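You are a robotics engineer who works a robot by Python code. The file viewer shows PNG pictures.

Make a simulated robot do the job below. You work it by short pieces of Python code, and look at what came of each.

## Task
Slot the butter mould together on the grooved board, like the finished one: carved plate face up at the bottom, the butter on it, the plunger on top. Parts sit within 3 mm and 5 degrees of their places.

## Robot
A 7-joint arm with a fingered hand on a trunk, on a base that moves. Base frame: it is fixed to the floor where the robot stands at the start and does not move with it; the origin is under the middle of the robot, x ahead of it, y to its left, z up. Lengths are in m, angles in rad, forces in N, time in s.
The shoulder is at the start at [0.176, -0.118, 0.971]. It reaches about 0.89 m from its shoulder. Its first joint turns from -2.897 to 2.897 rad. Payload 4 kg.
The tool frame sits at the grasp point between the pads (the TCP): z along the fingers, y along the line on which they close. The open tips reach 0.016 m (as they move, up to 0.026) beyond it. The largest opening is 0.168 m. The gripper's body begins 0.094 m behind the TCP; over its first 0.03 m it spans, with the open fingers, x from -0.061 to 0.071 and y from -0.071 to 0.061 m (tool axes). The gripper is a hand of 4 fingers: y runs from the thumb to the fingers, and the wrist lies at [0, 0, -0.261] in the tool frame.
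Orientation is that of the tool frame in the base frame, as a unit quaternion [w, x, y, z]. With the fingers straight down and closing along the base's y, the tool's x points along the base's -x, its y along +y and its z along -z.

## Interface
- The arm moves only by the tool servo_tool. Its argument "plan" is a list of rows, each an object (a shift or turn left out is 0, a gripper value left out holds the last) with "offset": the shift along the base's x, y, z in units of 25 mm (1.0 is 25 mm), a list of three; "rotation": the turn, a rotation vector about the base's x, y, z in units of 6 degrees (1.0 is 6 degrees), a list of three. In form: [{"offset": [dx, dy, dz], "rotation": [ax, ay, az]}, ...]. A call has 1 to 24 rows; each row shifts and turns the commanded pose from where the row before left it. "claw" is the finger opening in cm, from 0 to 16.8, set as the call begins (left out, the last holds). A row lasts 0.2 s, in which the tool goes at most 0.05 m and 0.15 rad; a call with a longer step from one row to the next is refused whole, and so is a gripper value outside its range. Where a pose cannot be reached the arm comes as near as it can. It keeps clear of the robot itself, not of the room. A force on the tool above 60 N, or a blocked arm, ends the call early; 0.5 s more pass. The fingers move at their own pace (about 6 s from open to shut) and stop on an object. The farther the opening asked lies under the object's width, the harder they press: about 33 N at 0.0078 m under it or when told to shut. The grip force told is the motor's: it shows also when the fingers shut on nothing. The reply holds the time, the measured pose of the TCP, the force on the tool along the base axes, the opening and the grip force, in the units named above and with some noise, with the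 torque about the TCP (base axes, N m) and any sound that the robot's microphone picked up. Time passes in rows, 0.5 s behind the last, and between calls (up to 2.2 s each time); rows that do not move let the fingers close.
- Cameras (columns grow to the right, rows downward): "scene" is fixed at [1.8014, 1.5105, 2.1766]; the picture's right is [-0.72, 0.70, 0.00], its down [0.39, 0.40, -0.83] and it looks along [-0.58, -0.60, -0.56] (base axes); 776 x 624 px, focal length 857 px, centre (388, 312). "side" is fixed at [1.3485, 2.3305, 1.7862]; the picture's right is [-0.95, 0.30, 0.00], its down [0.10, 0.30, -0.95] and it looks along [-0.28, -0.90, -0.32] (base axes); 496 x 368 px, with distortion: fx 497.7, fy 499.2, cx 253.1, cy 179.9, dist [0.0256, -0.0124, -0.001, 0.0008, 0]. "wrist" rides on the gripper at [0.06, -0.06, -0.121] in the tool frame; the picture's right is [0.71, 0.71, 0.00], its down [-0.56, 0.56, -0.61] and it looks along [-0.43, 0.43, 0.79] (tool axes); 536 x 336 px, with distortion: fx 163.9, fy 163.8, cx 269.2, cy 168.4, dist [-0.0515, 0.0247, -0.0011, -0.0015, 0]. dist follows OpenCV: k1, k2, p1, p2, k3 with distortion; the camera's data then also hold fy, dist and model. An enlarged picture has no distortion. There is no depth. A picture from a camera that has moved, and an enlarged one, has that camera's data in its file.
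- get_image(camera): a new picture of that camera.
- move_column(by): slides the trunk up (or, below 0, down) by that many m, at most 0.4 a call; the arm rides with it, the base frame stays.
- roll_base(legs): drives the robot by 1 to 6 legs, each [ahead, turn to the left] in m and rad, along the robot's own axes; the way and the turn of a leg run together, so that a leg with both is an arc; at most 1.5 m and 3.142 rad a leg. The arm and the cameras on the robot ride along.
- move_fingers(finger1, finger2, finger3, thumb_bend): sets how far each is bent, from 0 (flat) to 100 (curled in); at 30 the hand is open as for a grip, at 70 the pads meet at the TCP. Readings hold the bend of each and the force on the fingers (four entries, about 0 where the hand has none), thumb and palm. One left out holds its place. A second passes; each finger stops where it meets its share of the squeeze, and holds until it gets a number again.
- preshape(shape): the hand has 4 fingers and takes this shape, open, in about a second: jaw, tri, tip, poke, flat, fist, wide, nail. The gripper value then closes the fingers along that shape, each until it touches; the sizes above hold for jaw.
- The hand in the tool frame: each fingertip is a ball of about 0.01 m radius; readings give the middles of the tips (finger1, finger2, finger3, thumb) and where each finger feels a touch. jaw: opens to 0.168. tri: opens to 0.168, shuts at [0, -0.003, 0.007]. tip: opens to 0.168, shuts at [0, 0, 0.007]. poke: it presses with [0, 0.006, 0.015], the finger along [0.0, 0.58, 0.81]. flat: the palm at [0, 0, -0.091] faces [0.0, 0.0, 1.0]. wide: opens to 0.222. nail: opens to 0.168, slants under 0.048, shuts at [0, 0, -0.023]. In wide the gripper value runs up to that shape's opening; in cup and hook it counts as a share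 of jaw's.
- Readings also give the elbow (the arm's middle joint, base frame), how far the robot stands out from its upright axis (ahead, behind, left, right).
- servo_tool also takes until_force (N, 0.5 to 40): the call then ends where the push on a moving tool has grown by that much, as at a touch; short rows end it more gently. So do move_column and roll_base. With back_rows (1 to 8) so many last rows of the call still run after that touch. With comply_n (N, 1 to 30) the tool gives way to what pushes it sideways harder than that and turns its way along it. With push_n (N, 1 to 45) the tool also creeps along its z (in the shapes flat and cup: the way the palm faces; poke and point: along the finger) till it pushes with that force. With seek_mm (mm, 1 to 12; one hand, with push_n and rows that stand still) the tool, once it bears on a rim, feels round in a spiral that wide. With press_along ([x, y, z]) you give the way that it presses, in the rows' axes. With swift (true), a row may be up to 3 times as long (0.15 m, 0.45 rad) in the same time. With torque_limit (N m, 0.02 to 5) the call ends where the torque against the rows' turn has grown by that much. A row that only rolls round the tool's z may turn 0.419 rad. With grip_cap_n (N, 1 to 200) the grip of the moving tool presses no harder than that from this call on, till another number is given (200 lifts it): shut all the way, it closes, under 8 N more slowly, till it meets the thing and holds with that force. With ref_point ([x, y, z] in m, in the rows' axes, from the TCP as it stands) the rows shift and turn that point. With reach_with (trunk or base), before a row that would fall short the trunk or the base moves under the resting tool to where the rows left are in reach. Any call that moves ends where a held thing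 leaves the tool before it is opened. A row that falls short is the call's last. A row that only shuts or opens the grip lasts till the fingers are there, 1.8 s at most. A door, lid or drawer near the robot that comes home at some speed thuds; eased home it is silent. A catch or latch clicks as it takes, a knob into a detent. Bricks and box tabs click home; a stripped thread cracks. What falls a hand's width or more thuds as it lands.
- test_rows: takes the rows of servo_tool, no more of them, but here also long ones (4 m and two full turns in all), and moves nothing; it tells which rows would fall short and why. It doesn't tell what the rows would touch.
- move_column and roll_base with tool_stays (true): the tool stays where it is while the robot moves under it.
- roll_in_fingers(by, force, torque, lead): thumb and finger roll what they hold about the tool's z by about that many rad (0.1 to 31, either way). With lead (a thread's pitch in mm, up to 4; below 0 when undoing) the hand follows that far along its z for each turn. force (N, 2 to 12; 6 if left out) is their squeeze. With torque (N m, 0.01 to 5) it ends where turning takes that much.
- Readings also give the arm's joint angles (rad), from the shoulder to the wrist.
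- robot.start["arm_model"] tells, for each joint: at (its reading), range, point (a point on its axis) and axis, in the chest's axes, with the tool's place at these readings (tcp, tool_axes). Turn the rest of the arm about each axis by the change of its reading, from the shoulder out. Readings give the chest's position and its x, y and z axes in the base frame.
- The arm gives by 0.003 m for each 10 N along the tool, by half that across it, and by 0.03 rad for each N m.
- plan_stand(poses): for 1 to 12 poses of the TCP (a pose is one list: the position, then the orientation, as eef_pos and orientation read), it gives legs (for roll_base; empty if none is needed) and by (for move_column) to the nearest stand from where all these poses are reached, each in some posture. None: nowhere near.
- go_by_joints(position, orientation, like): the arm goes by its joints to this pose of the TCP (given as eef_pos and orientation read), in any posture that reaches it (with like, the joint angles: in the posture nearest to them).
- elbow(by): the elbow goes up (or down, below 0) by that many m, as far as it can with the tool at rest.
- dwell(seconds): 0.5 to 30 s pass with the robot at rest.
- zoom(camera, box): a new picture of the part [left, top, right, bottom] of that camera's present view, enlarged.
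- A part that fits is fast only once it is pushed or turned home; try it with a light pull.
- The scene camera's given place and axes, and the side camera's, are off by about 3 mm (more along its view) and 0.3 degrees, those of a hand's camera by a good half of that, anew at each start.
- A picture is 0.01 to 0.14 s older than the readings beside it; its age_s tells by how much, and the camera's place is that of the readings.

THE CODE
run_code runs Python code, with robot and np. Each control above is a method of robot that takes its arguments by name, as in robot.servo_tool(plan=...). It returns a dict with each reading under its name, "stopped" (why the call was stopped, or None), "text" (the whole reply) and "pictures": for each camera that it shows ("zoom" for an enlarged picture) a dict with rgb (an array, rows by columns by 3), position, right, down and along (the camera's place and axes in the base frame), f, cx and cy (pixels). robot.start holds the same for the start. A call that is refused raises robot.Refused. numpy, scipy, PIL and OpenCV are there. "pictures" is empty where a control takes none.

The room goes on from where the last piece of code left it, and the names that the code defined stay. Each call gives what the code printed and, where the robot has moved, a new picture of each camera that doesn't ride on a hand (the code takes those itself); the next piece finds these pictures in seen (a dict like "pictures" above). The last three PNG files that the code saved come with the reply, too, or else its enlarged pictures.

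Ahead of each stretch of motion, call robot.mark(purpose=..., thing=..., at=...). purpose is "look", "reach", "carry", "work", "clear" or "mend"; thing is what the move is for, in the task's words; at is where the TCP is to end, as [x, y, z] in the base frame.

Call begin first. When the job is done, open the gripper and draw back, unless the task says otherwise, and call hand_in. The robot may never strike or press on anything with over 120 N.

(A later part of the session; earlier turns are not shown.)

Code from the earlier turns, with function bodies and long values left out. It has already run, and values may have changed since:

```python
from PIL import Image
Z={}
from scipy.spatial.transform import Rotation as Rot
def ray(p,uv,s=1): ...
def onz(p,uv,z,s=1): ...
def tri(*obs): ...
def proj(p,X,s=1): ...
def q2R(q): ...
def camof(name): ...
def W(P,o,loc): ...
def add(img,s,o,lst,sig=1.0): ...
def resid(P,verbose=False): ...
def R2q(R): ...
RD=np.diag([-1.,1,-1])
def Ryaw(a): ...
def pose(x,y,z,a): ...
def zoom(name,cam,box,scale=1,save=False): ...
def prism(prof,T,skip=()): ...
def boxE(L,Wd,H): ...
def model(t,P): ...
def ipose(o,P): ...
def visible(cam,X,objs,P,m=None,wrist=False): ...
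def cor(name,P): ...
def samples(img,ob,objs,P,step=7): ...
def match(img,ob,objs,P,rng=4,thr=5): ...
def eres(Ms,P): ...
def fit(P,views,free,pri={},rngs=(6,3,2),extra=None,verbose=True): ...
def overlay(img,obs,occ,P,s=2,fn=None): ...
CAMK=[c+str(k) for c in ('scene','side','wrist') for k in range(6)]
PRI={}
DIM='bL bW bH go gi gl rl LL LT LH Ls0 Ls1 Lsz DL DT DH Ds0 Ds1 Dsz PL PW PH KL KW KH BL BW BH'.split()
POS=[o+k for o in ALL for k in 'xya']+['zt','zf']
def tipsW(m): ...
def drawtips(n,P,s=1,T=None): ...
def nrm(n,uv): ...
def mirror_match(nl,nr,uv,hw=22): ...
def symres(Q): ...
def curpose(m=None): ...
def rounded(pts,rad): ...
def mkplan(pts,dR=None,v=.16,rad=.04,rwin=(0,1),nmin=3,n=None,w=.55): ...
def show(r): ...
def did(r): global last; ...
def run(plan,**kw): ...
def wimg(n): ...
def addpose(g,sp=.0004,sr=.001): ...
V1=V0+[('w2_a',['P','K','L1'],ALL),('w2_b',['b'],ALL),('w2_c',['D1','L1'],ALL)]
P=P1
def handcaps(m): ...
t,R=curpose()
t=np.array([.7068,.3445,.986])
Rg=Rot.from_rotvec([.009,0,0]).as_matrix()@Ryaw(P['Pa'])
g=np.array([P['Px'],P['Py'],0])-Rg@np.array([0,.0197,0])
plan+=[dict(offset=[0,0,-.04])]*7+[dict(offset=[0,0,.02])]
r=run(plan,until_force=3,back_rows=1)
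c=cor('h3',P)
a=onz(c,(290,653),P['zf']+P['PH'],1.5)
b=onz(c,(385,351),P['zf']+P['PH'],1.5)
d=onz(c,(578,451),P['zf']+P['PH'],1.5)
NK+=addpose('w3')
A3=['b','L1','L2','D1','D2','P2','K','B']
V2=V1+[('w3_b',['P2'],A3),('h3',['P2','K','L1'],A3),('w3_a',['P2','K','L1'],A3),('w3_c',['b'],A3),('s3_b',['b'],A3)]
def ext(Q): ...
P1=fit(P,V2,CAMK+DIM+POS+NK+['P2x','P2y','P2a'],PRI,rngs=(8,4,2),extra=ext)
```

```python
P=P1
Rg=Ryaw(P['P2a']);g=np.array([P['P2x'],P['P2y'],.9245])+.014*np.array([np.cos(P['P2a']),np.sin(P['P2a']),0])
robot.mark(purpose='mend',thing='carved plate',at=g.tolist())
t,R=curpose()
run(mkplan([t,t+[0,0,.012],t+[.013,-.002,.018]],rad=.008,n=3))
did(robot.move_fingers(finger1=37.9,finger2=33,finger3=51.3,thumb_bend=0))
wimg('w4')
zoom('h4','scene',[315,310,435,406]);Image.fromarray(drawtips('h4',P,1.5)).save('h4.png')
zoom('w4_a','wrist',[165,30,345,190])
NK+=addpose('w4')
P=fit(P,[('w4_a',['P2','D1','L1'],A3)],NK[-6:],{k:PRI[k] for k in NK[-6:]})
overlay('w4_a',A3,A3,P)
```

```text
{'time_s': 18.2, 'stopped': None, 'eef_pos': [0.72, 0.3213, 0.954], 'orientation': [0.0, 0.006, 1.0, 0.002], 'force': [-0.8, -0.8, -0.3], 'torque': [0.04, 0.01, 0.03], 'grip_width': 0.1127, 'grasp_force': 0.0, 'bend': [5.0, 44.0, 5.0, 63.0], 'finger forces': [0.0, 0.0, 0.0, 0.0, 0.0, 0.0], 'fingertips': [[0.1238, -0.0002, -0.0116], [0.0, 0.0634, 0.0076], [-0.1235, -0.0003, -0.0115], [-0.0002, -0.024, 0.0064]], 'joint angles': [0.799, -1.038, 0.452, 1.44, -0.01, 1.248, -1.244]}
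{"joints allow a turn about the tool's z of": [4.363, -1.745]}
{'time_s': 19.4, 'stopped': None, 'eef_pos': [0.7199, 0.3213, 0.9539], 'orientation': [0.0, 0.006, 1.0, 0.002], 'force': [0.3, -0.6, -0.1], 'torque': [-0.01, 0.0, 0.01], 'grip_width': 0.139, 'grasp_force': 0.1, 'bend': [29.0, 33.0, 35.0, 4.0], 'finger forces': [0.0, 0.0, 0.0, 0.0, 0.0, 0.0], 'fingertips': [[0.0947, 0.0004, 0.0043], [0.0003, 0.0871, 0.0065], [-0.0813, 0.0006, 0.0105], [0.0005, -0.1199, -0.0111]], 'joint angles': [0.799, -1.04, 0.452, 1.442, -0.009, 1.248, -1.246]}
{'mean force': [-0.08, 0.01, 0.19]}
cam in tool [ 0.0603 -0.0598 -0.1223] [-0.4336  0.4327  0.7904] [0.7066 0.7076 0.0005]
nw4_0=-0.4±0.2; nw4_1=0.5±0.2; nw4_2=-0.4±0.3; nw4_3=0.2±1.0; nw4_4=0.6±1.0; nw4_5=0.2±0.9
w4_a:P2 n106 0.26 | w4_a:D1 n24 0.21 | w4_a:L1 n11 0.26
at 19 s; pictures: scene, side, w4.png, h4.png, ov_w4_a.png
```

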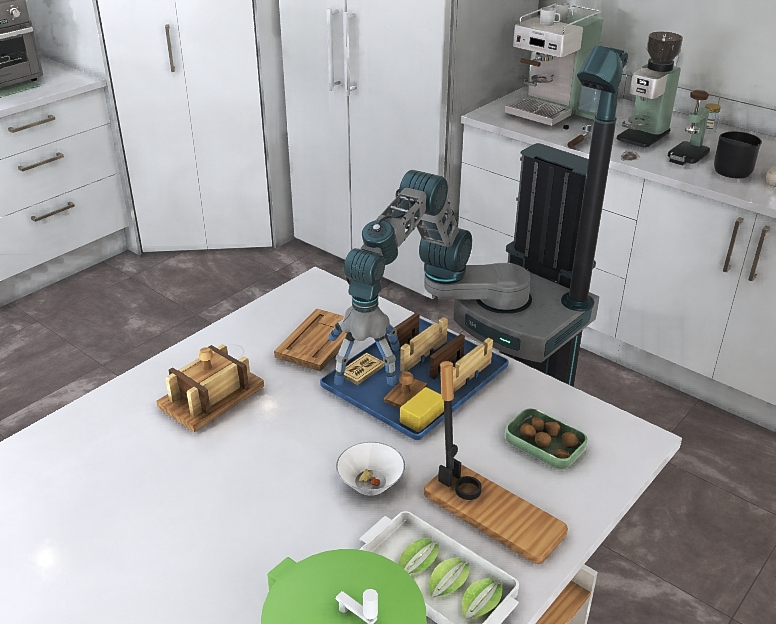

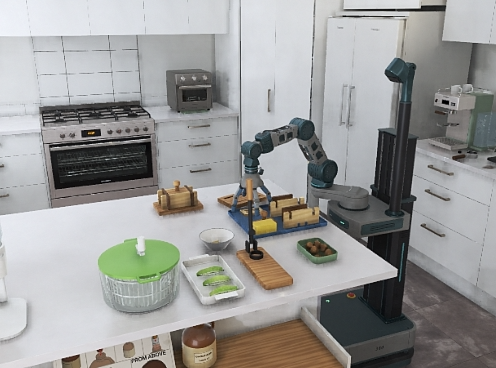

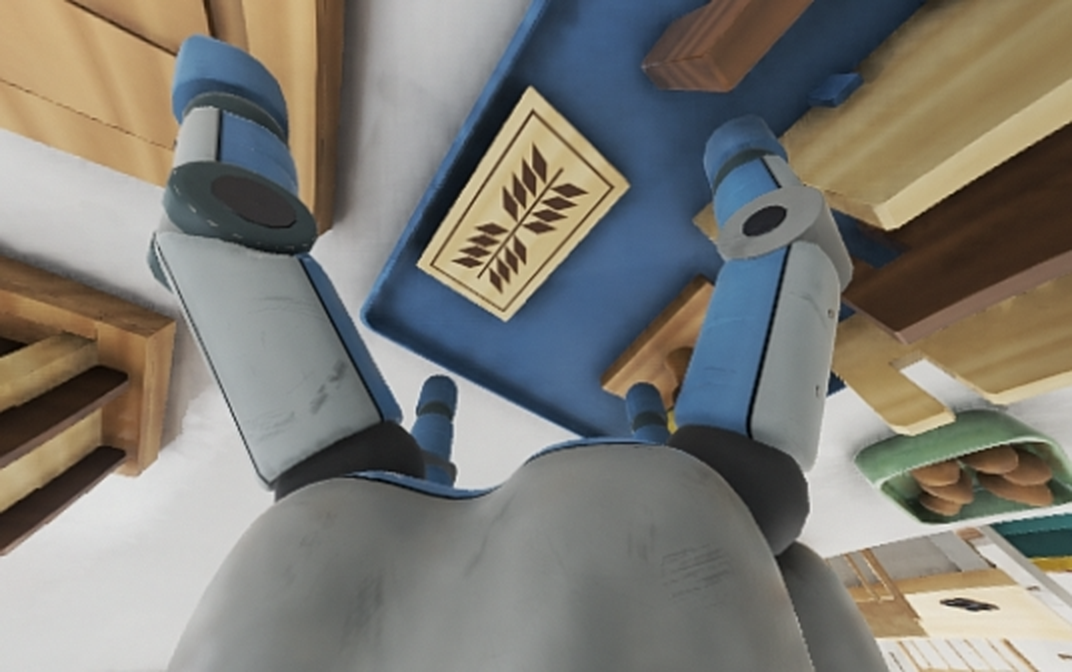

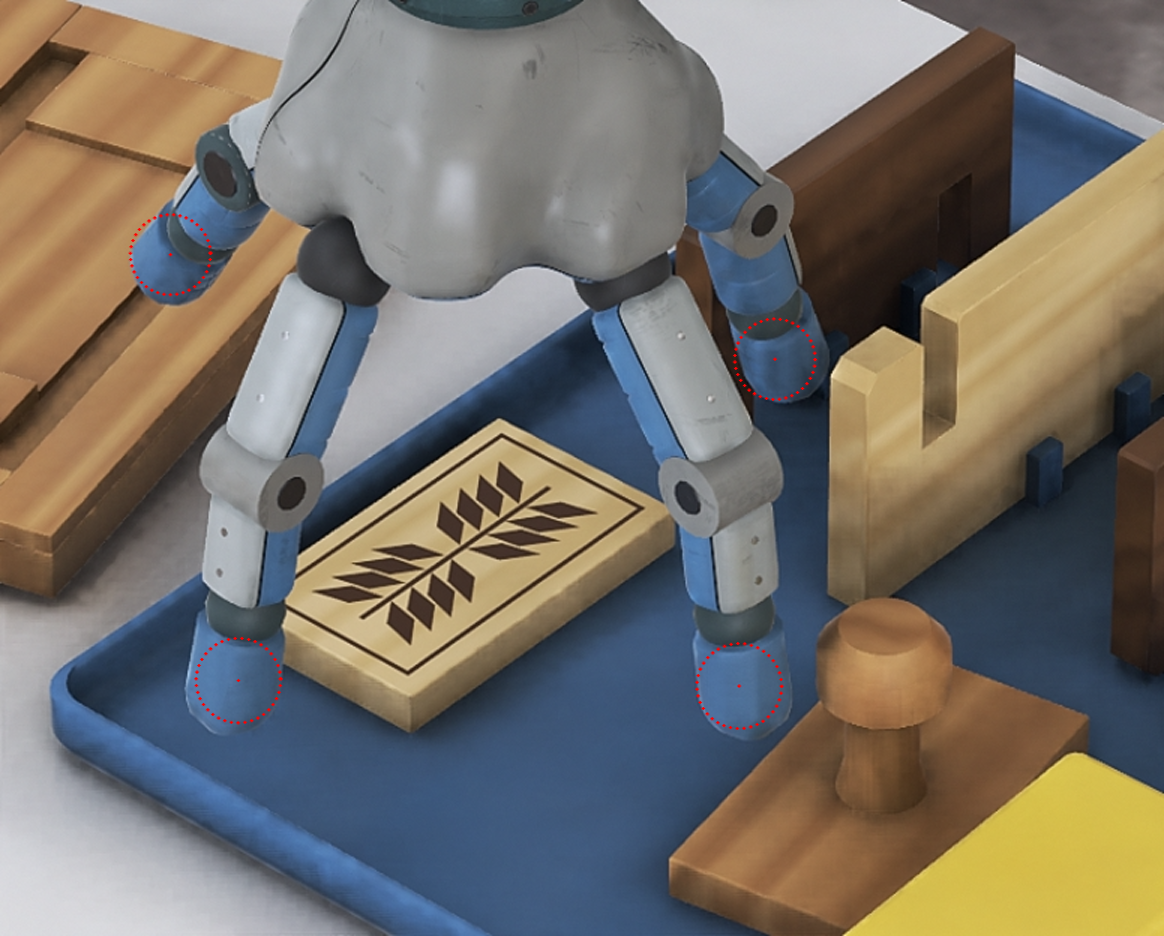

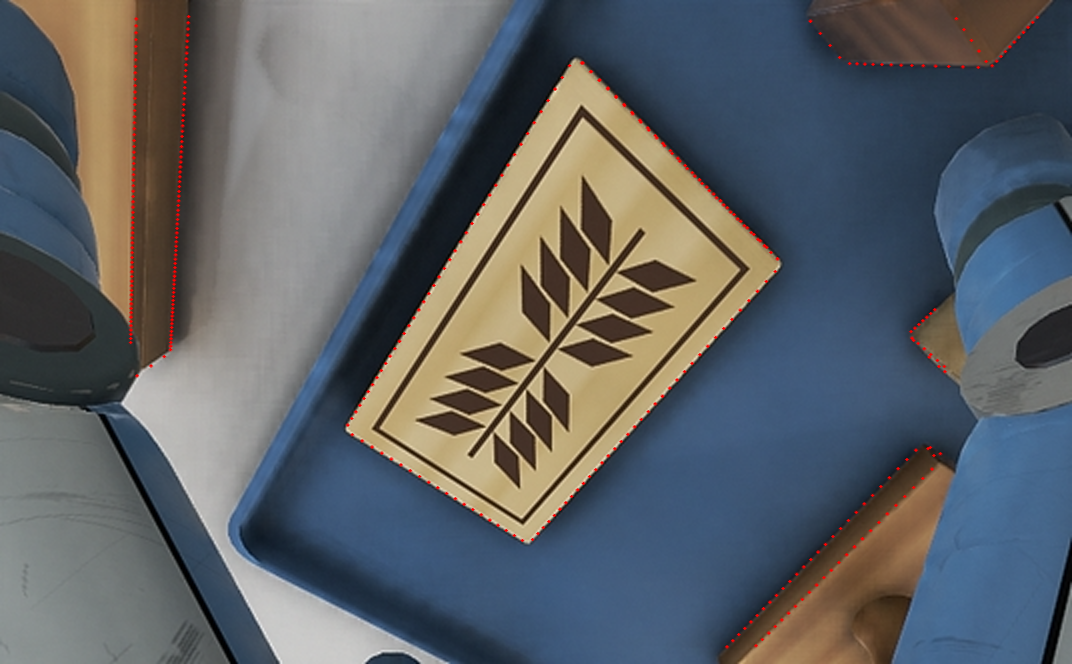

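```python
print(robot.test_rows(plan=[dict(offset=[0,0,0])])['text'])
did(robot.dwell(seconds=0.5))
wimg('w4x')
```

```text
every row is in reach
fingertips at the last pose, as now bent (base frame): [[0.624, 0.323, 0.949], [0.72, 0.41, 0.947], [0.801, 0.322, 0.942], [0.718, 0.201, 0.964]]
{'time_s': 19.9, 'stopped': None, 'eef_pos': [0.7199, 0.3213, 0.9539], 'orientation': [0.0, 0.006, 1.0, 0.002], 'force': [-0.2, -0.5, -0.3], 'torque': [-0.01, -0.01, -0.03], 'grip_width': 0.1389, 'grasp_force': 0.0, 'bend': [34.0, 33.0, 41.0, 10.0], 'finger forces': [0.1, 0.0, 0.0, 0.1, 0.0, 0.0], 'fingertips': [[0.0853, 0.0006, 0.0056], [0.0003, 0.0878, 0.0065], [-0.0705, -0.0001, 0.0118], [-0.0002, -0.1271, -0.0146]], 'joint angles': [0.799, -1.04, 0.452, 1.442, -0.009, 1.248, -1.246]}
{'mean force': [-0.46, 0.26, -0.13]}
cam in tool [ 0.0603 -0.0598 -0.1222] [-0.4337  0.4328  0.7903] [0.7066 0.7076 0.0004]
at 20 s; pictures: scene, side, w4x.png
```

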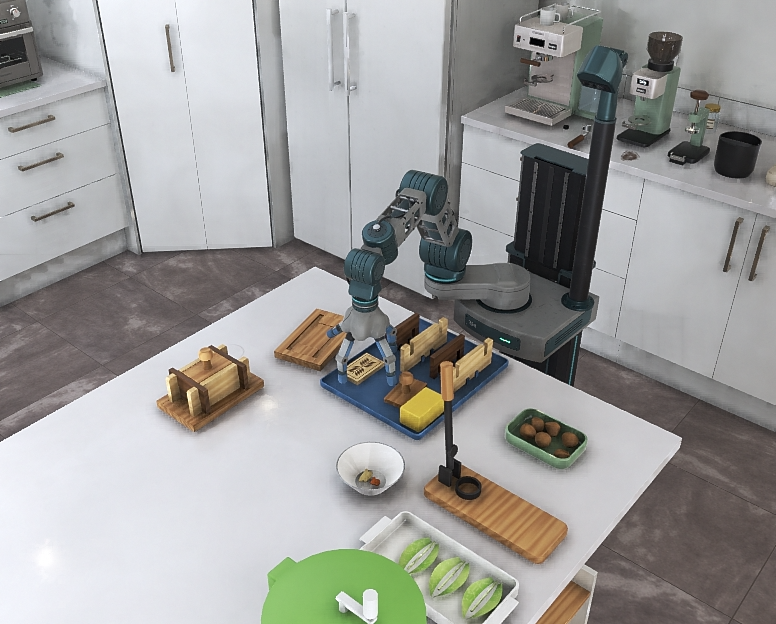

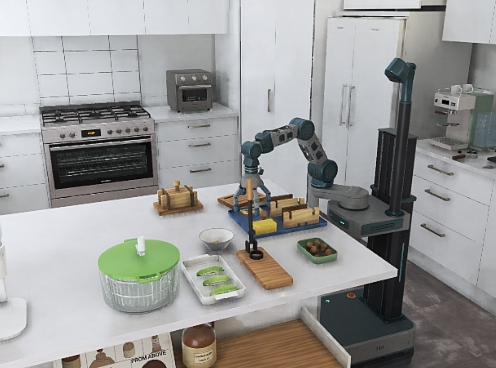

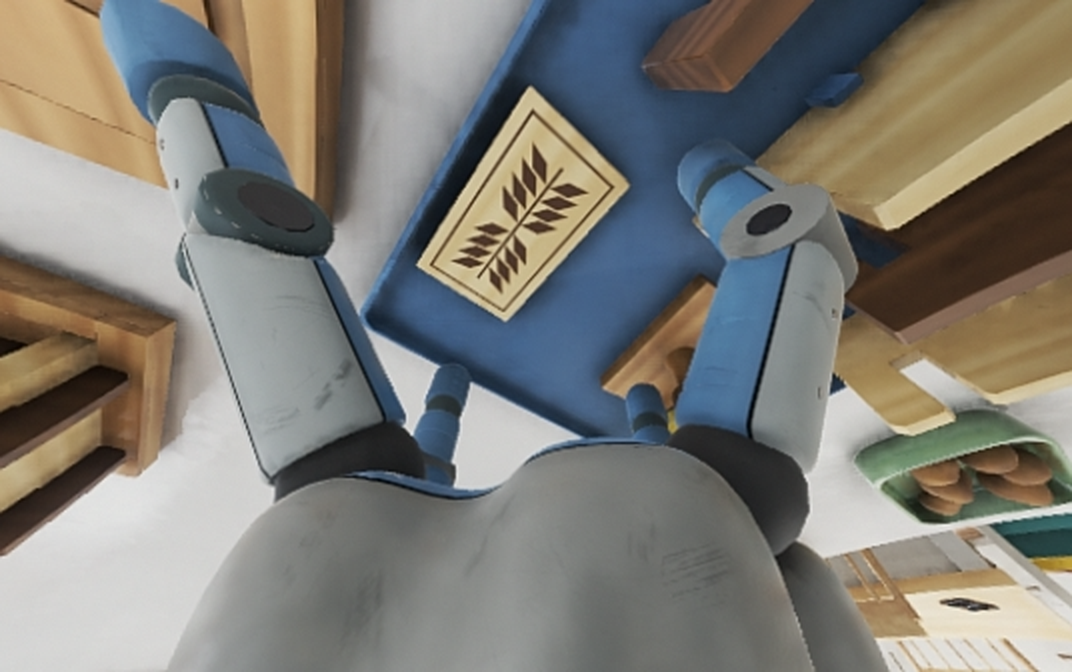

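```python
robot.mark(purpose='reach',thing='carved plate',at=g.tolist())
t,R=curpose();t=t+[-.0002,.0006,0]
Rg=Ryaw(P['P2a']);Rg=Rot.from_rotvec(-.008*Rg[:,1]).as_matrix()@Rg
plan=mkplan([t,[g[0],g[1],.950],[g[0],g[1],.927]],Rg@R.T,v=.05,rad=.008,rwin=(0,.6))
plan+=[dict(offset=[0,0,-.04])]*5+[dict(offset=[0,0,.03])]
r=run(plan,until_force=2.5,back_rows=1,grip_cap_n=14)
wimg('w5')
zoom('h5','scene',[320,320,420,400]);Image.fromarray(drawtips('h5',P,1.5)).save('h5.png')
zoom('w5_a','wrist',[190,85,370,215]);Image.fromarray(drawtips('w5_a',P,2)).save('w5_a.png')
```

```text
{'time_s': 23.6, 'stopped': None, 'eef_pos': [0.7202, 0.2952, 0.9219], 'orientation': [0.001, -0.05, 0.999, 0.0], 'force': [-0.5, -0.6, 1.1], 'torque': [0.01, -0.02, 0.01], 'grip_width': 0.1356, 'grasp_force': 0.1, 'bend': [37.0, 33.0, 51.0, 0.0], 'finger forces': [0.0, 0.0, 0.6, 0.1, 0.0, 0.1], 'fingertips': [[0.0792, 0.0001, 0.0063], [0.0003, 0.0878, 0.0065], [-0.0487, -0.0008, 0.0077], [-0.0002, -0.1259, -0.0153]], 'joint angles': [0.852, -1.045, 0.489, 1.496, 0.002, 1.154, -1.414]}
{'touch': [None, None, [-0.0534, -0.0004, 0.0183], None], "joints allow a turn about the tool's z of": [4.538, -1.571]}
cam in tool [ 0.0588 -0.0598 -0.1216] [-0.4371  0.4341  0.7878] [0.7073 0.707  0.0028]
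at 24 s; pictures: scene, side, w5.png, h5.png, w5_a.png
```

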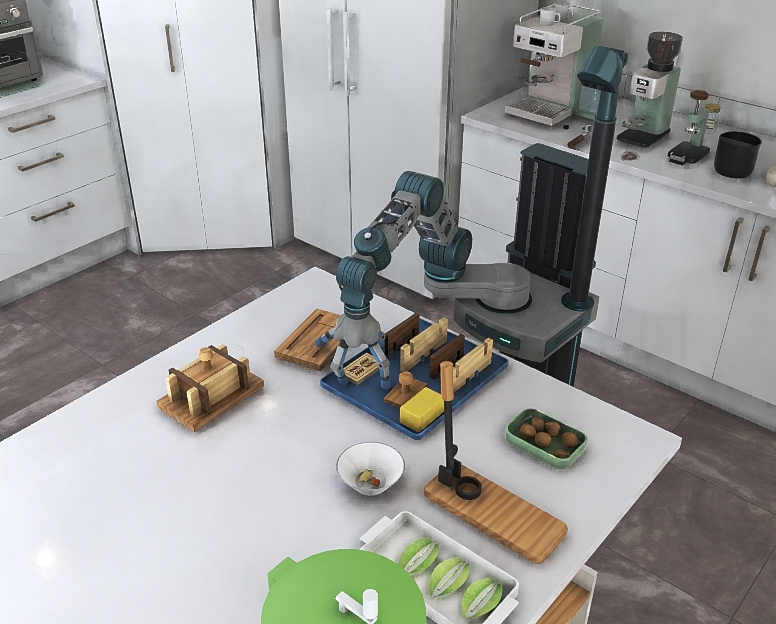

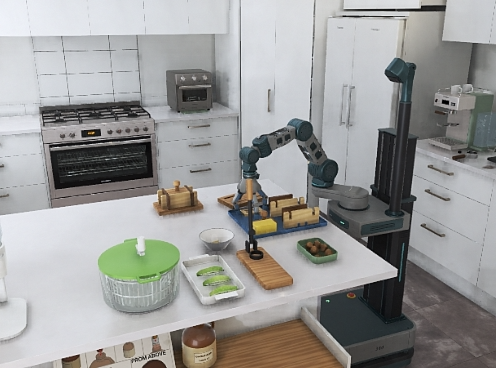

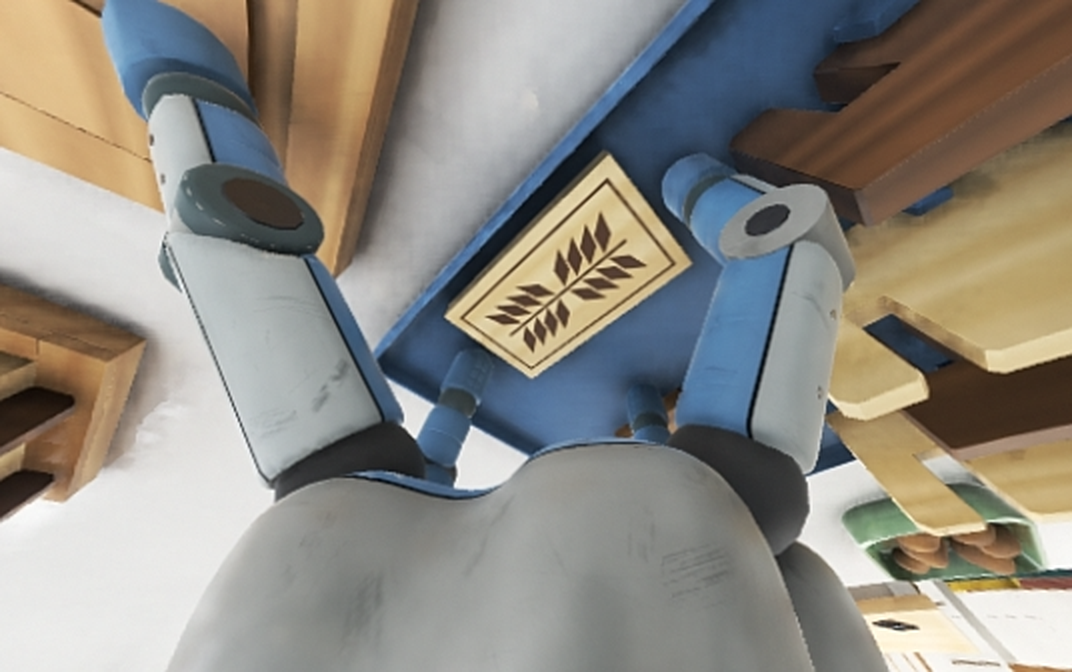

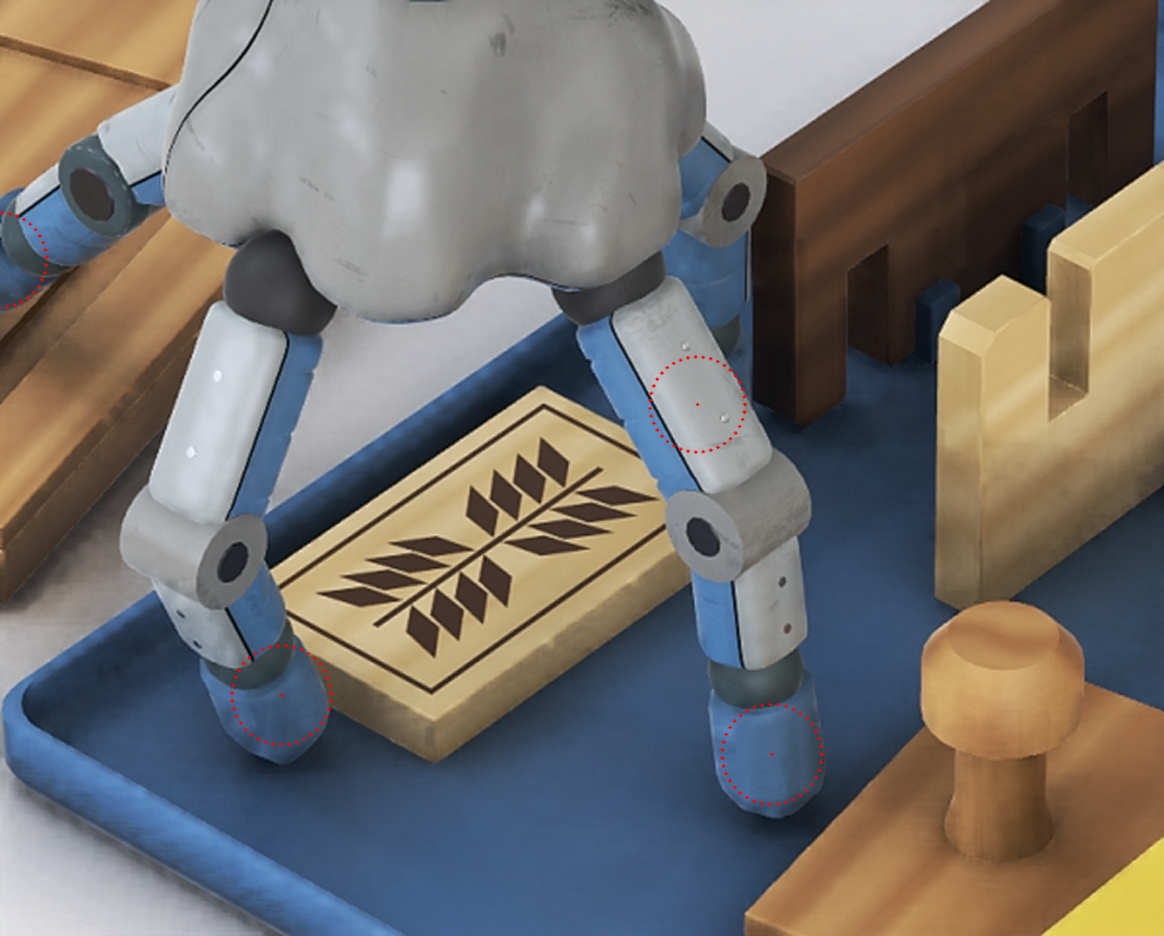

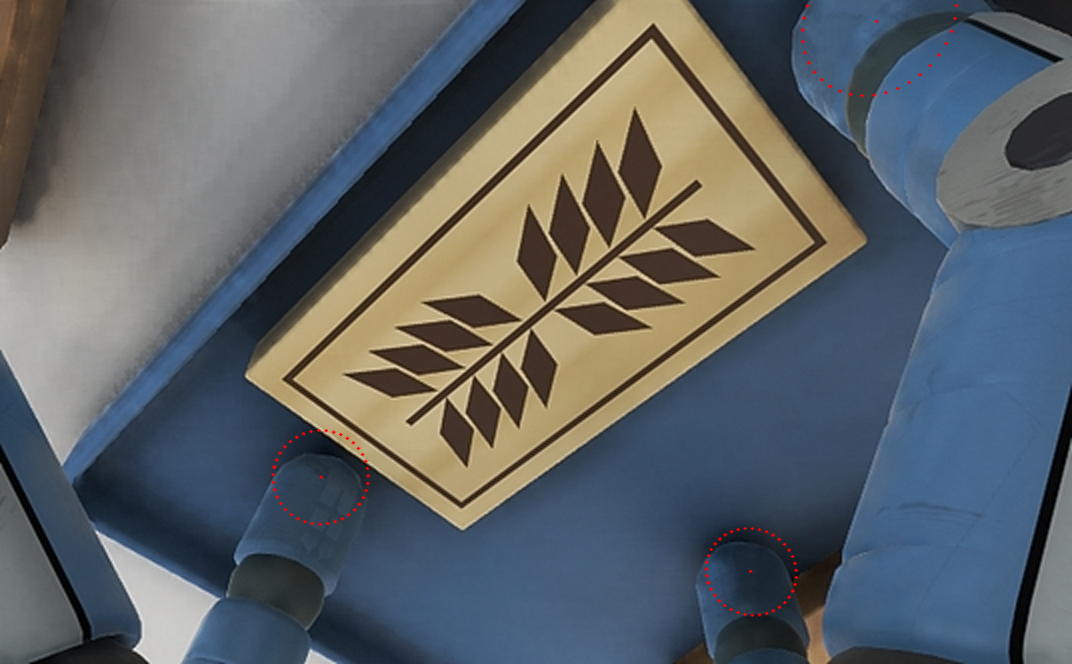

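```python
_al=np.array([-.434,.434,.7895]);_al/=np.linalg.norm(_al);_rt=np.array([1,1,0])/2**.5
MN=np.c_[_rt,np.cross(_al,_rt),_al];CO=np.array([.0603,-.0603,-.1217])
def toolpose(n,P):
    Q={**P,**{'wrist'+str(k):0 for k in range(6)}};c=cor(n,Q)
    R=np.c_[c['right'],c['down'],c['along']]@MN.T
    return c['position']-R@CO,R
NK+=addpose('w5')
P=fit(P,[('w5_a',['P2'],A3)],NK[-6:],{k:PRI[k] for k in NK[-6:]})
t,R=toolpose('w5_a',P);print(t,Rot.from_matrix(R@RD.T).as_euler('ZYX'))
pc=R.T@(ipose('P2',P)[0]-t);print('plate in tool',pc)
r1=pc[0]+.0494+.0092-.002;r3=-pc[0]+.0494+.0092-.002
b1=37.9+(.0792-r1)/.00209;b3=51.3+(.0487-r3)/.00209;print(b1,b3)
did(robot.move_fingers(finger1=float(b1),finger3=float(b3)))
```

```text
nw5_0=-0.2±0.2; nw5_1=-0.2±0.2; nw5_2=0.3±0.3; nw5_3=0.1±0.9; nw5_4=0.2±0.9; nw5_5=0.0±0.9
w5_a:P2 n140 0.01
[0.7218 0.2957 0.9224] [ 0.1002 -0.0058 -0.0001]
plate in tool [0.0141 0.0004 0.0167]
41.95068421073785 54.28280861222866
{'time_s': 24.9, 'stopped': None, 'eef_pos': [0.7205, 0.2954, 0.9235], 'orientation': [0.002, -0.05, 0.999, 0.0], 'force': [-0.8, -0.5, 1.3], 'torque': [0.06, -0.13, 0.0], 'grip_width': 0.1315, 'grasp_force': 3.0, 'bend': [41.0, 33.0, 54.0, 0.0], 'finger forces': [2.5, 0.1, 4.1, 0.0, 0.0, 0.0], 'fingertips': [[0.0719, -0.0002, 0.0062], [0.0003, 0.0878, 0.0065], [-0.0425, 0.0, 0.0077], [-0.0002, -0.1259, -0.0153]], 'joint angles': [0.852, -1.045, 0.487, 1.497, 0.002, 1.154, -1.414]}
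{'mean force': [-0.32, -0.17, 0.51], 'touch': [[0.0642, -0.0007, 0.007], None, [-0.0414, -0.0006, 0.0131], None]}
at 25 s; pictures: scene, side
```

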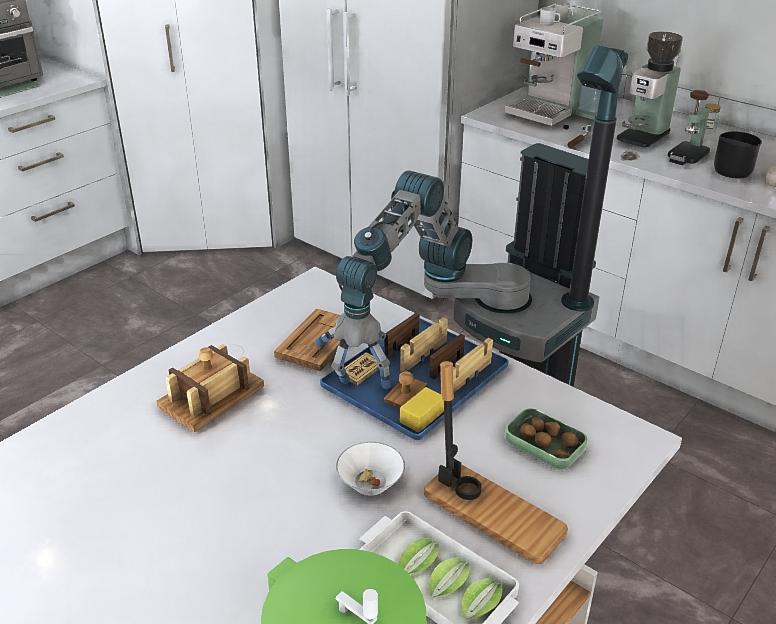

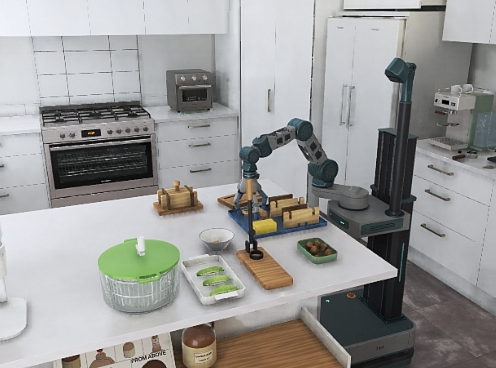

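```python
did(robot.move_fingers(finger1=float(b1+1.3),finger3=float(b3+1.3)))
robot.mark(purpose='carry',thing='carved plate',at=[.718,.134,.941])
t,R=curpose()
run(mkplan([t,t+[.001,.001,.036]],v=.08))
wimg('w6')
zoom('h6','scene',[320,315,420,395],1.5,True)
zoom('w6_a','wrist',[190,70,370,200],2,True)
```

```text
{'time_s': 25.9, 'stopped': None, 'eef_pos': [0.7209, 0.2968, 0.9229], 'orientation': [0.002, -0.05, 0.999, 0.0], 'force': [-1.2, 0.2, -0.4], 'torque': [0.03, -0.07, 0.02], 'grip_width': 0.131, 'grasp_force': 5.1, 'bend': [41.0, 33.0, 54.0, 0.0], 'finger forces': [4.5, 0.1, 5.6, 0.1, 0.0, 0.0], 'fingertips': [[0.0703, 0.0009, 0.0068], [0.0003, 0.0878, 0.0065], [-0.0432, -0.0004, 0.0067], [-0.0002, -0.1259, -0.0153]], 'joint angles': [0.852, -1.045, 0.487, 1.496, 0.002, 1.154, -1.414]}
{'mean force': [-0.93, 0.1, 1.33], 'touch': [[0.063, 0.0, 0.0071], None, [-0.0377, -0.0006, 0.009], None]}
{'time_s': 26.8, 'stopped': None, 'eef_pos': [0.7214, 0.2979, 0.9589], 'orientation': [0.001, -0.05, 0.999, 0.0], 'force': [-0.3, 0.9, -0.7], 'torque': [-0.02, -0.01, -0.02], 'grip_width': 0.131, 'grasp_force': 4.0, 'bend': [41.0, 33.0, 54.0, 0.0], 'finger forces': [4.5, 0.0, 4.4, 0.0, 0.0, 0.0], 'fingertips': [[0.0703, 0.0009, 0.0068], [0.0003, 0.0878, 0.0065], [-0.0443, 0.0, 0.0069], [-0.0002, -0.1259, -0.0153]], 'joint angles': [0.822, -1.014, 0.438, 1.445, 0.0, 1.255, -1.415]}
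{'touch': [[0.0637, 0.0, 0.0071], None, [-0.0367, 0.0002, 0.0076], None], "joints allow a turn about the tool's z of": [4.538, -1.571]}
cam in tool [ 0.0598 -0.0622 -0.1209] [-0.4348  0.4341  0.7889] [0.7076 0.7067 0.0012]
at 27 s; pictures: scene, side, w6.png, h6.png, w6_a.png
```

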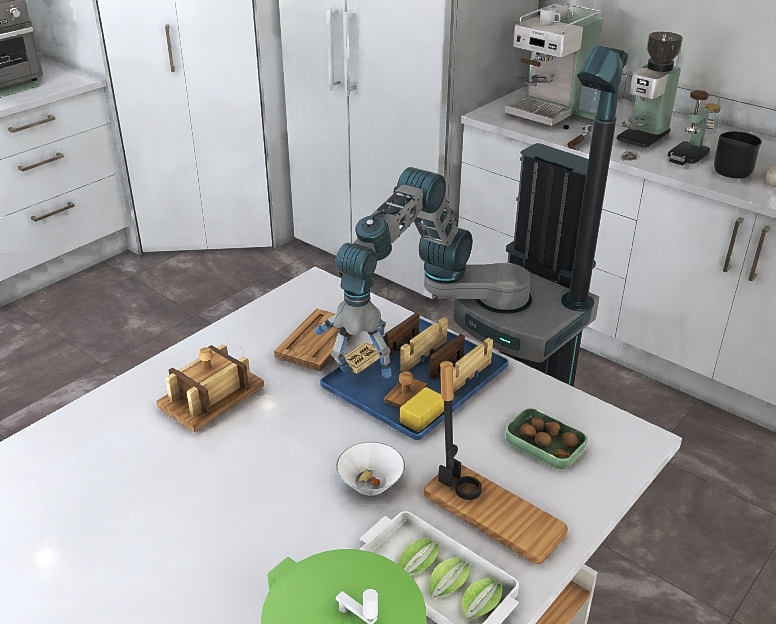

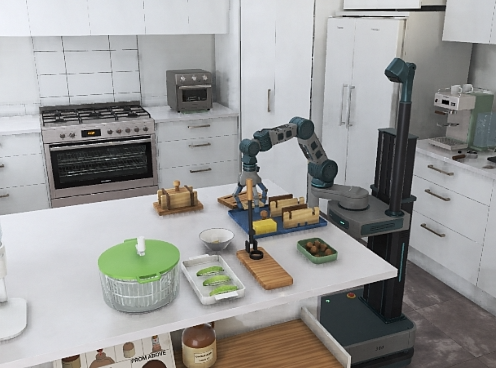

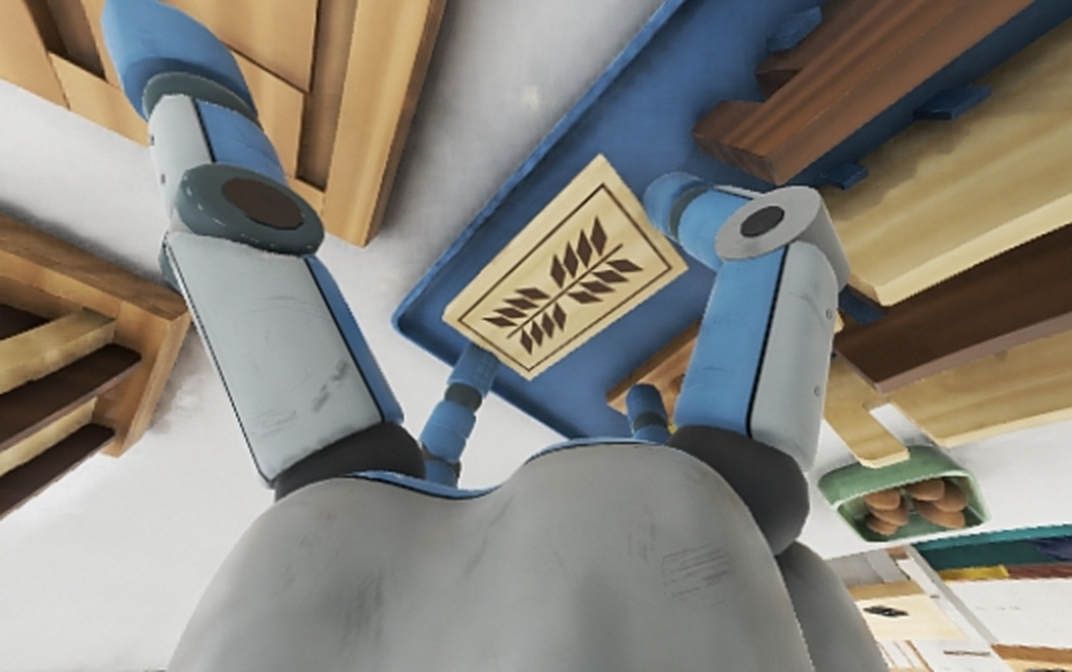

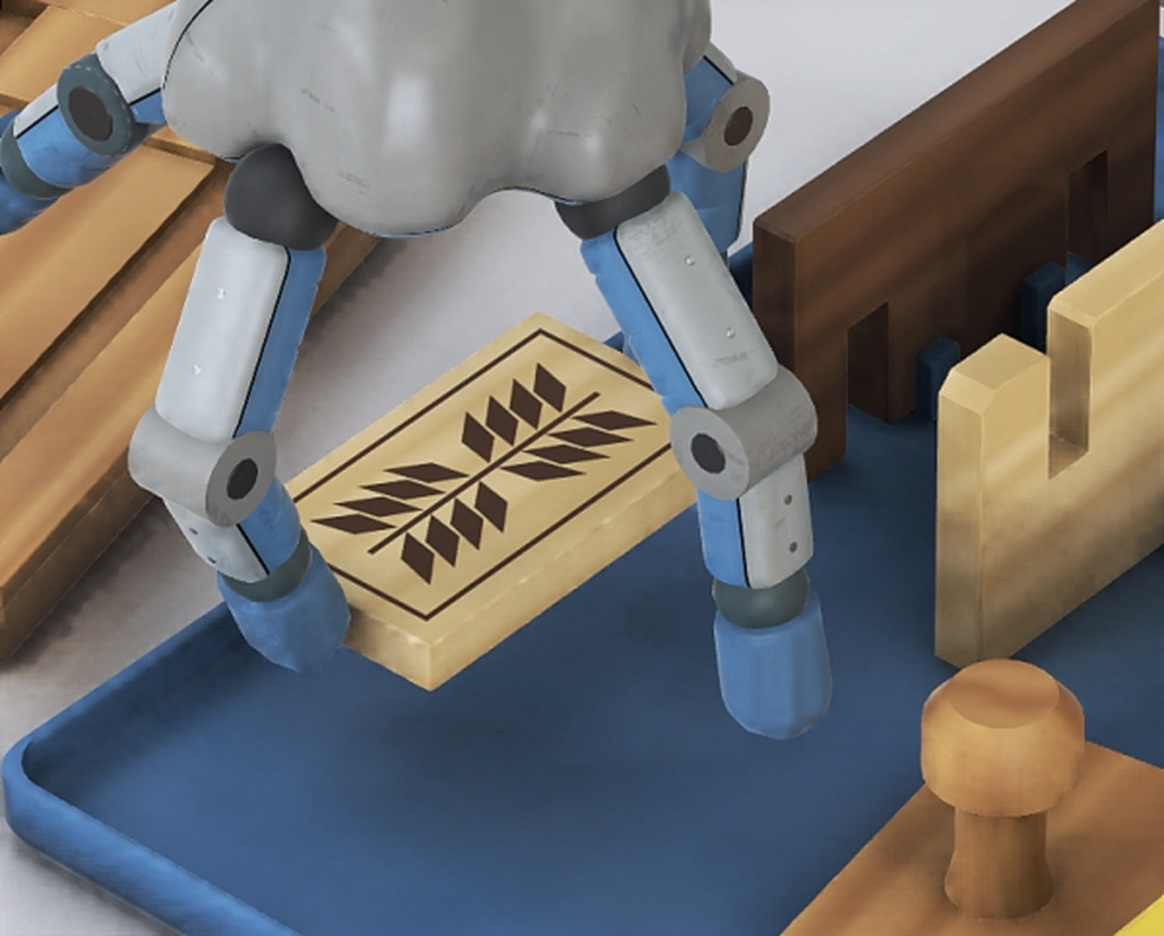

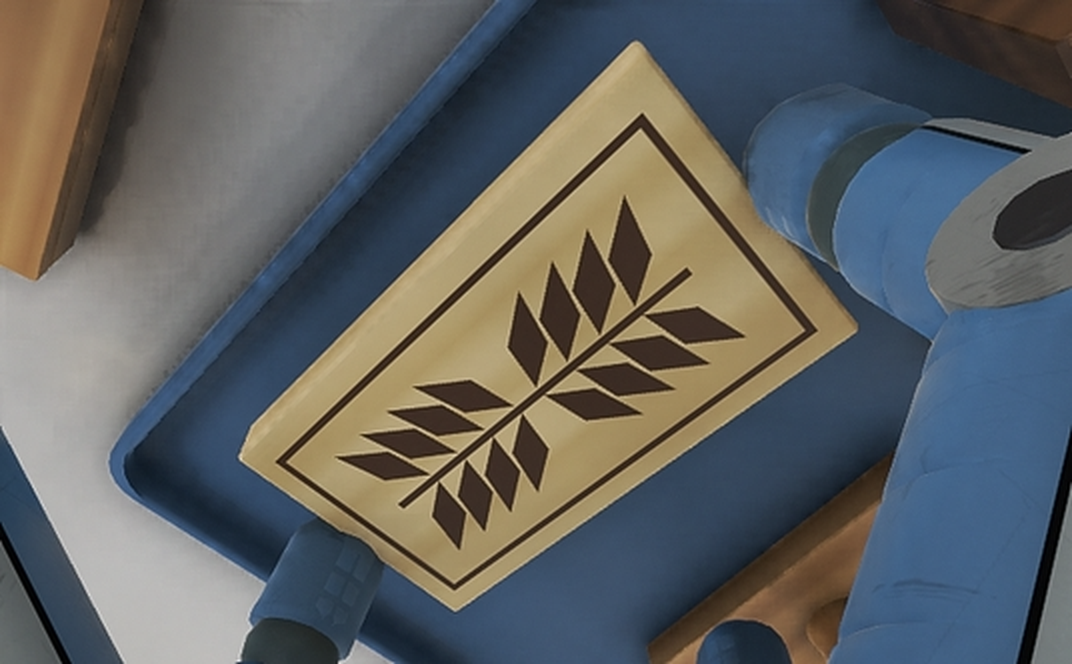

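```python
def corners(ob,P):
    t,R=ipose(ob,P);return model(ob[0],P)[0].reshape(-1,3)@R.T+t
def autozoom(name,cam,X,margin=6,save=False):
    p=robot.get_image(camera=cam)['pictures'][cam];Z['_tmp']=p
    c=cor('_tmp',P);D=np.atleast_2d(X)-c['position'];z=np.maximum(D@c['along'],.02)
    x,y=D@c['right']/z,D@c['down']/z
    if 'dist' in p:
        r2=np.minimum(x*x+y*y,3);k=1+p['dist'][0]*r2+p['dist'][1]*r2*r2;x,y=x*k,y*k
    u,v=p['cx']+p['f']*x,p['cy']+p['f']*y;H,Wd=p['rgb'].shape[:2]
    box=[max(0,u.min()-margin),max(0,v.min()-margin),min(Wd,u.max()+margin),min(H if cam!='wrist' else 245,v.max()+margin)]
    return zoom(name,cam,box,2 if cam!='scene' else 1.5,save)
def setpose(ob,t,R,P):
    a,p_,r_=Rot.from_matrix(R).as_euler('ZYX')
    P.update({ob+'x':t[0],ob+'y':t[1],ob+'z':t[2],ob+'a':a,ob+'p':p_,ob+'r':r_})
def K6(ob): return [ob+k for k in 'xyzapr']
def inhand(ob,img,P):
    t,R=toolpose(img,P);to,Ro=ipose(ob,P);return R.T@(to-t),R.T@Ro
def onboard(ob,P,b='b'):
    tb,Rb=ipose(b,P);to,Ro=ipose(ob,P)
    d=Rb.T@(to-tb)-[0,0,P['bH']];e=Rot.from_matrix(Rb.T@Ro).as_euler('ZYX')
    print(ob,'on board (mm, from its top):',np.round(d*1000,2),'yaw,pitch,roll (mrad):',np.round(e*1000,1));return d,e
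def target(loc,yaw,P,b='b'):
    tb,Rb=ipose(b,P);return tb+Rb@(np.array(loc)+[0,0,P['bH']]),Rb@Rot.from_rotvec([0,0,yaw]).as_matrix()
def toolfor(tg,ih):
    R=tg[1]@ih[1].T;return tg[0]-R@ih[0],R
nk=addpose('w6');NK+=nk
t,R=ipose('P2',P);setpose('P3',t+[.002,.001,.036],R,P)
zoom('w6_b','wrist',[60,0,260,130])
A=['b','L1','L2','D1','D2','P3','K','B']
V6=[('w6_a',['P3'],A),('h6',['P3'],A),('w6_b',['b'],A)]
P=fit(P,V6,K6('P3')+nk+['PH'],{k:PRI[k] for k in nk})
IH=inhand('P3','w6_a',P);print(IH[0],Rot.from_matrix(RD@IH[1]).as_euler('ZYX'))
overlay('w6_a',['P3'],A,P);overlay('h6',['P3'],A,P,1.5)
```

```text
P3x=709.6±0.2; P3y=296.5±0.1; P3z=941.3±0.2; P3a=98.8±2.5; P3p=12.9±3.7; P3r=5.4±6.5; nw6_0=-0.5±0.2; nw6_1=1.0±0.2; nw6_2=-0.4±0.2; nw6_3=0.5±1.0; nw6_4=0.4±1.0; nw6_5=-0.4±0.9; PH=11.1±0.3
w6_a:P3 n118 0.08 | h6:P3 n96 0.07 | w6_b:b n301 0.01
[0.0122 0.0006 0.0165] [-0.0015  0.016   0.0052]
at 27 s; pictures: ov_w6_a.png, ov_h6.png
```

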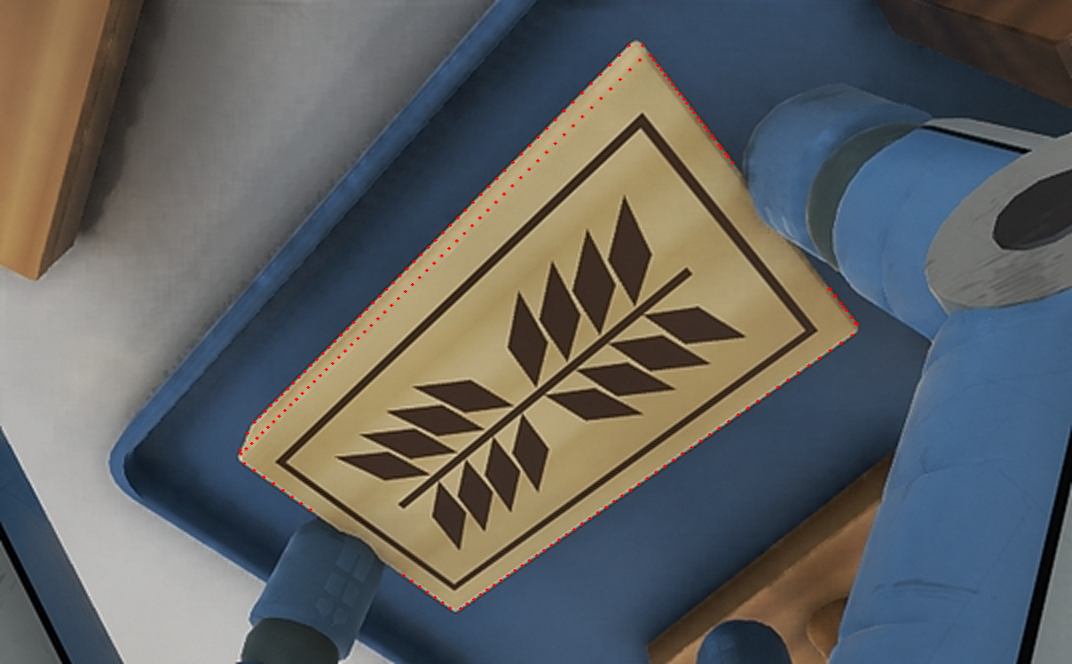

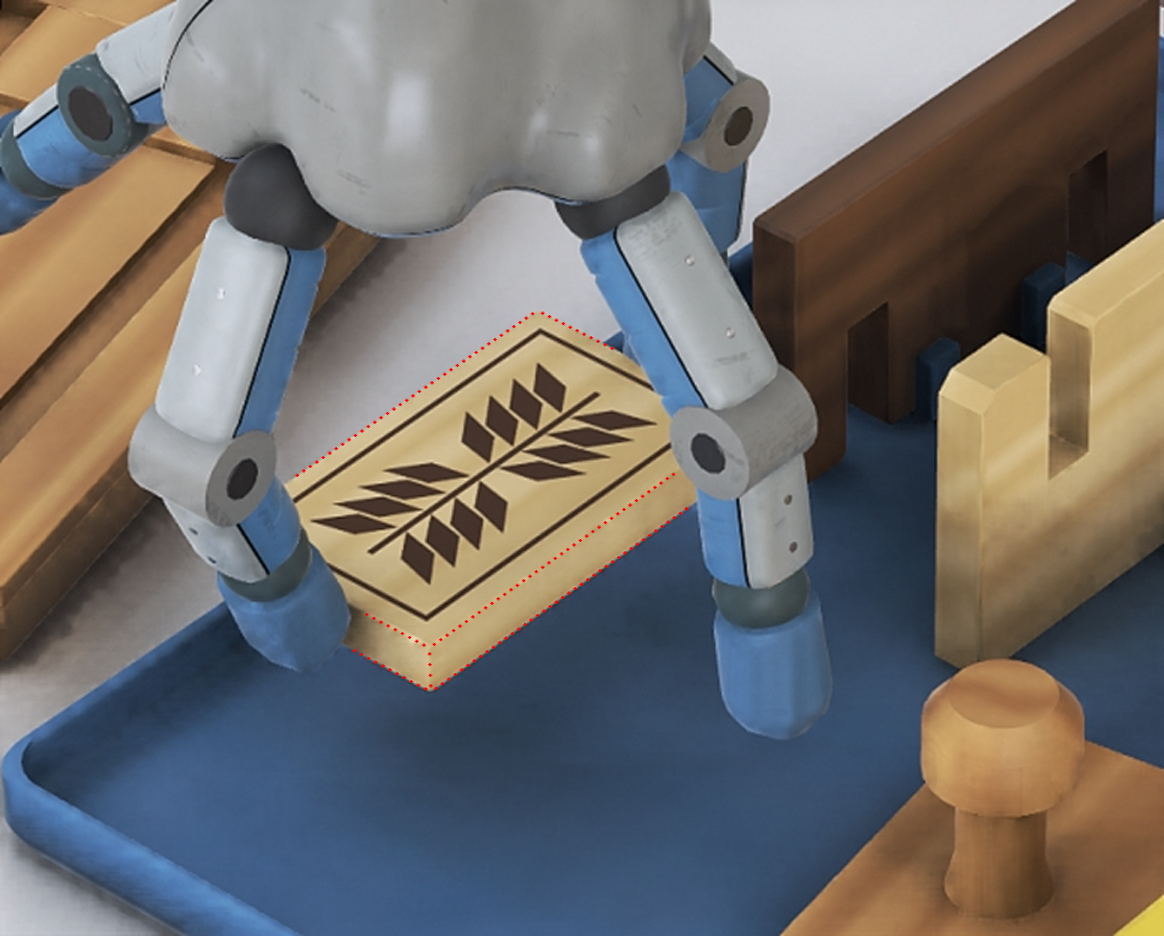

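```python
t,R=toolpose('w6_a',P)
tg,Rg=toolfor(target([0,0,.0055],0,P),IH)
run(mkplan([t,[tg[0],tg[1],t[2]+.002],tg],Rg@R.T,v=.14,rad=.03,rwin=(0,.9)))
VALL=V2+V6+[('w4_a',['P2','D1','L1'],A3),('w5_a',['P2'],A3)]
def measure(g,ob,IH,others,refs=('b',),rngs=(6,3,2),ov=True,bfree=True):
    global P,NK,VALL
    nk=addpose(g);NK+=nk
    Z[g+'_f']=robot.get_image(camera='wrist')['pictures']['wrist']
    if IH is not None:
        t,R=toolpose(g+'_f',P);setpose(ob,t+R@IH[0],R@IH[1],P)
    A=[ob]+list(others);Xo=corners(ob,P);Xb=corners('b',P)
    autozoom(g+'_a','wrist',Xo,12);autozoom(g+'_b','wrist',Xb,4);autozoom('s'+g,'scene',np.r_[Xo,Xb],3);autozoom('d'+g,'side',np.r_[Xo,Xb],3)
    V=[(n,[ob]+list(refs),A) for n in (g+'_a',g+'_b','s'+g,'d'+g)]
    pri={k:(0,PRI[k][1]*1.5) for k in nk};fr=K6(ob)+nk
    if bfree:
        for o in refs:
            for k in 'xya':fr.append(o+k);pri[o+k]=(P[o+k],.0005 if k!='a' else .005)
    P=fit(P,V,fr,pri,rngs=rngs);VALL+=V
    onboard(ob,P)
    if ov: overlay(g+'_a',A,A,P);overlay('s'+g,A,A,P,1.5)
    t,R=toolpose(g+'_a',P);print('tool',t,Rot.from_matrix(R@RD.T).as_euler('ZYX'))
    return inhand(ob,g+'_a',P)
IH2=measure('w7','P4',IH,['b','D1','L1']);print(IH2[0],tg)
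```

```text
{'time_s': 29.0, 'stopped': None, 'eef_pos': [0.717, 0.1333, 0.9457], 'orientation': [0.01, -0.176, 0.984, 0.002], 'force': [-0.1, -0.3, 0.0], 'torque': [0.01, 0.01, 0.01], 'grip_width': 0.131, 'grasp_force': 4.3, 'bend': [41.0, 33.0, 54.0, 0.0], 'finger forces': [4.4, 0.0, 4.5, 0.1, 0.0, 0.0], 'fingertips': [[0.0703, 0.0009, 0.0068], [0.0003, 0.0878, 0.0065], [-0.0443, 0.0, 0.0069], [-0.0002, -0.1259, -0.0153]], 'joint angles': [1.065, -0.925, 0.487, 1.412, -0.016, 1.225, -1.984]}
{'touch': [[0.0632, 0.0005, 0.0071], None, [-0.0366, 0.0008, 0.0066], None], "joints allow a turn about the tool's z of": [5.236, -1.047]}
P4x=706.4±0.1; P4y=129.2±0.1; P4z=929.8±0.1; P4a=353.0±2.2; P4p=-0.9±2.4; P4r=3.9±4.2; nw7_0=-0.3±0.2; nw7_1=-0.1±0.2; nw7_2=-0.6±0.2; nw7_3=-0.6±1.4; nw7_4=-0.3±1.3; nw7_5=0.7±1.1; bx=705.0±0.1; by=129.4±0.1; ba=355.0±0.8
w7_a:P4 n137 0.04 | w7_a:b n228 0.20 | w7_b:P4 n76 0.03 | w7_b:b n189 0.21 | sw7:P4 n118 0.23 | sw7:b n444 0.19 | dw7:P4 n44 0.27 | dw7:b n225 0.25
P4 on board (mm, from its top): [ 1.24 -0.75  6.87] yaw,pitch,roll (mrad): [-2.  -0.9  3.9]
tool [0.7178 0.1329 0.9463] [ 0.3542 -0.0183 -0.0015]
[0.0123 0.0005 0.0163] [0.7163 0.1331 0.9451]
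at 29 s; pictures: scene, side, ov_w7_a.png, ov_sw7.png
```

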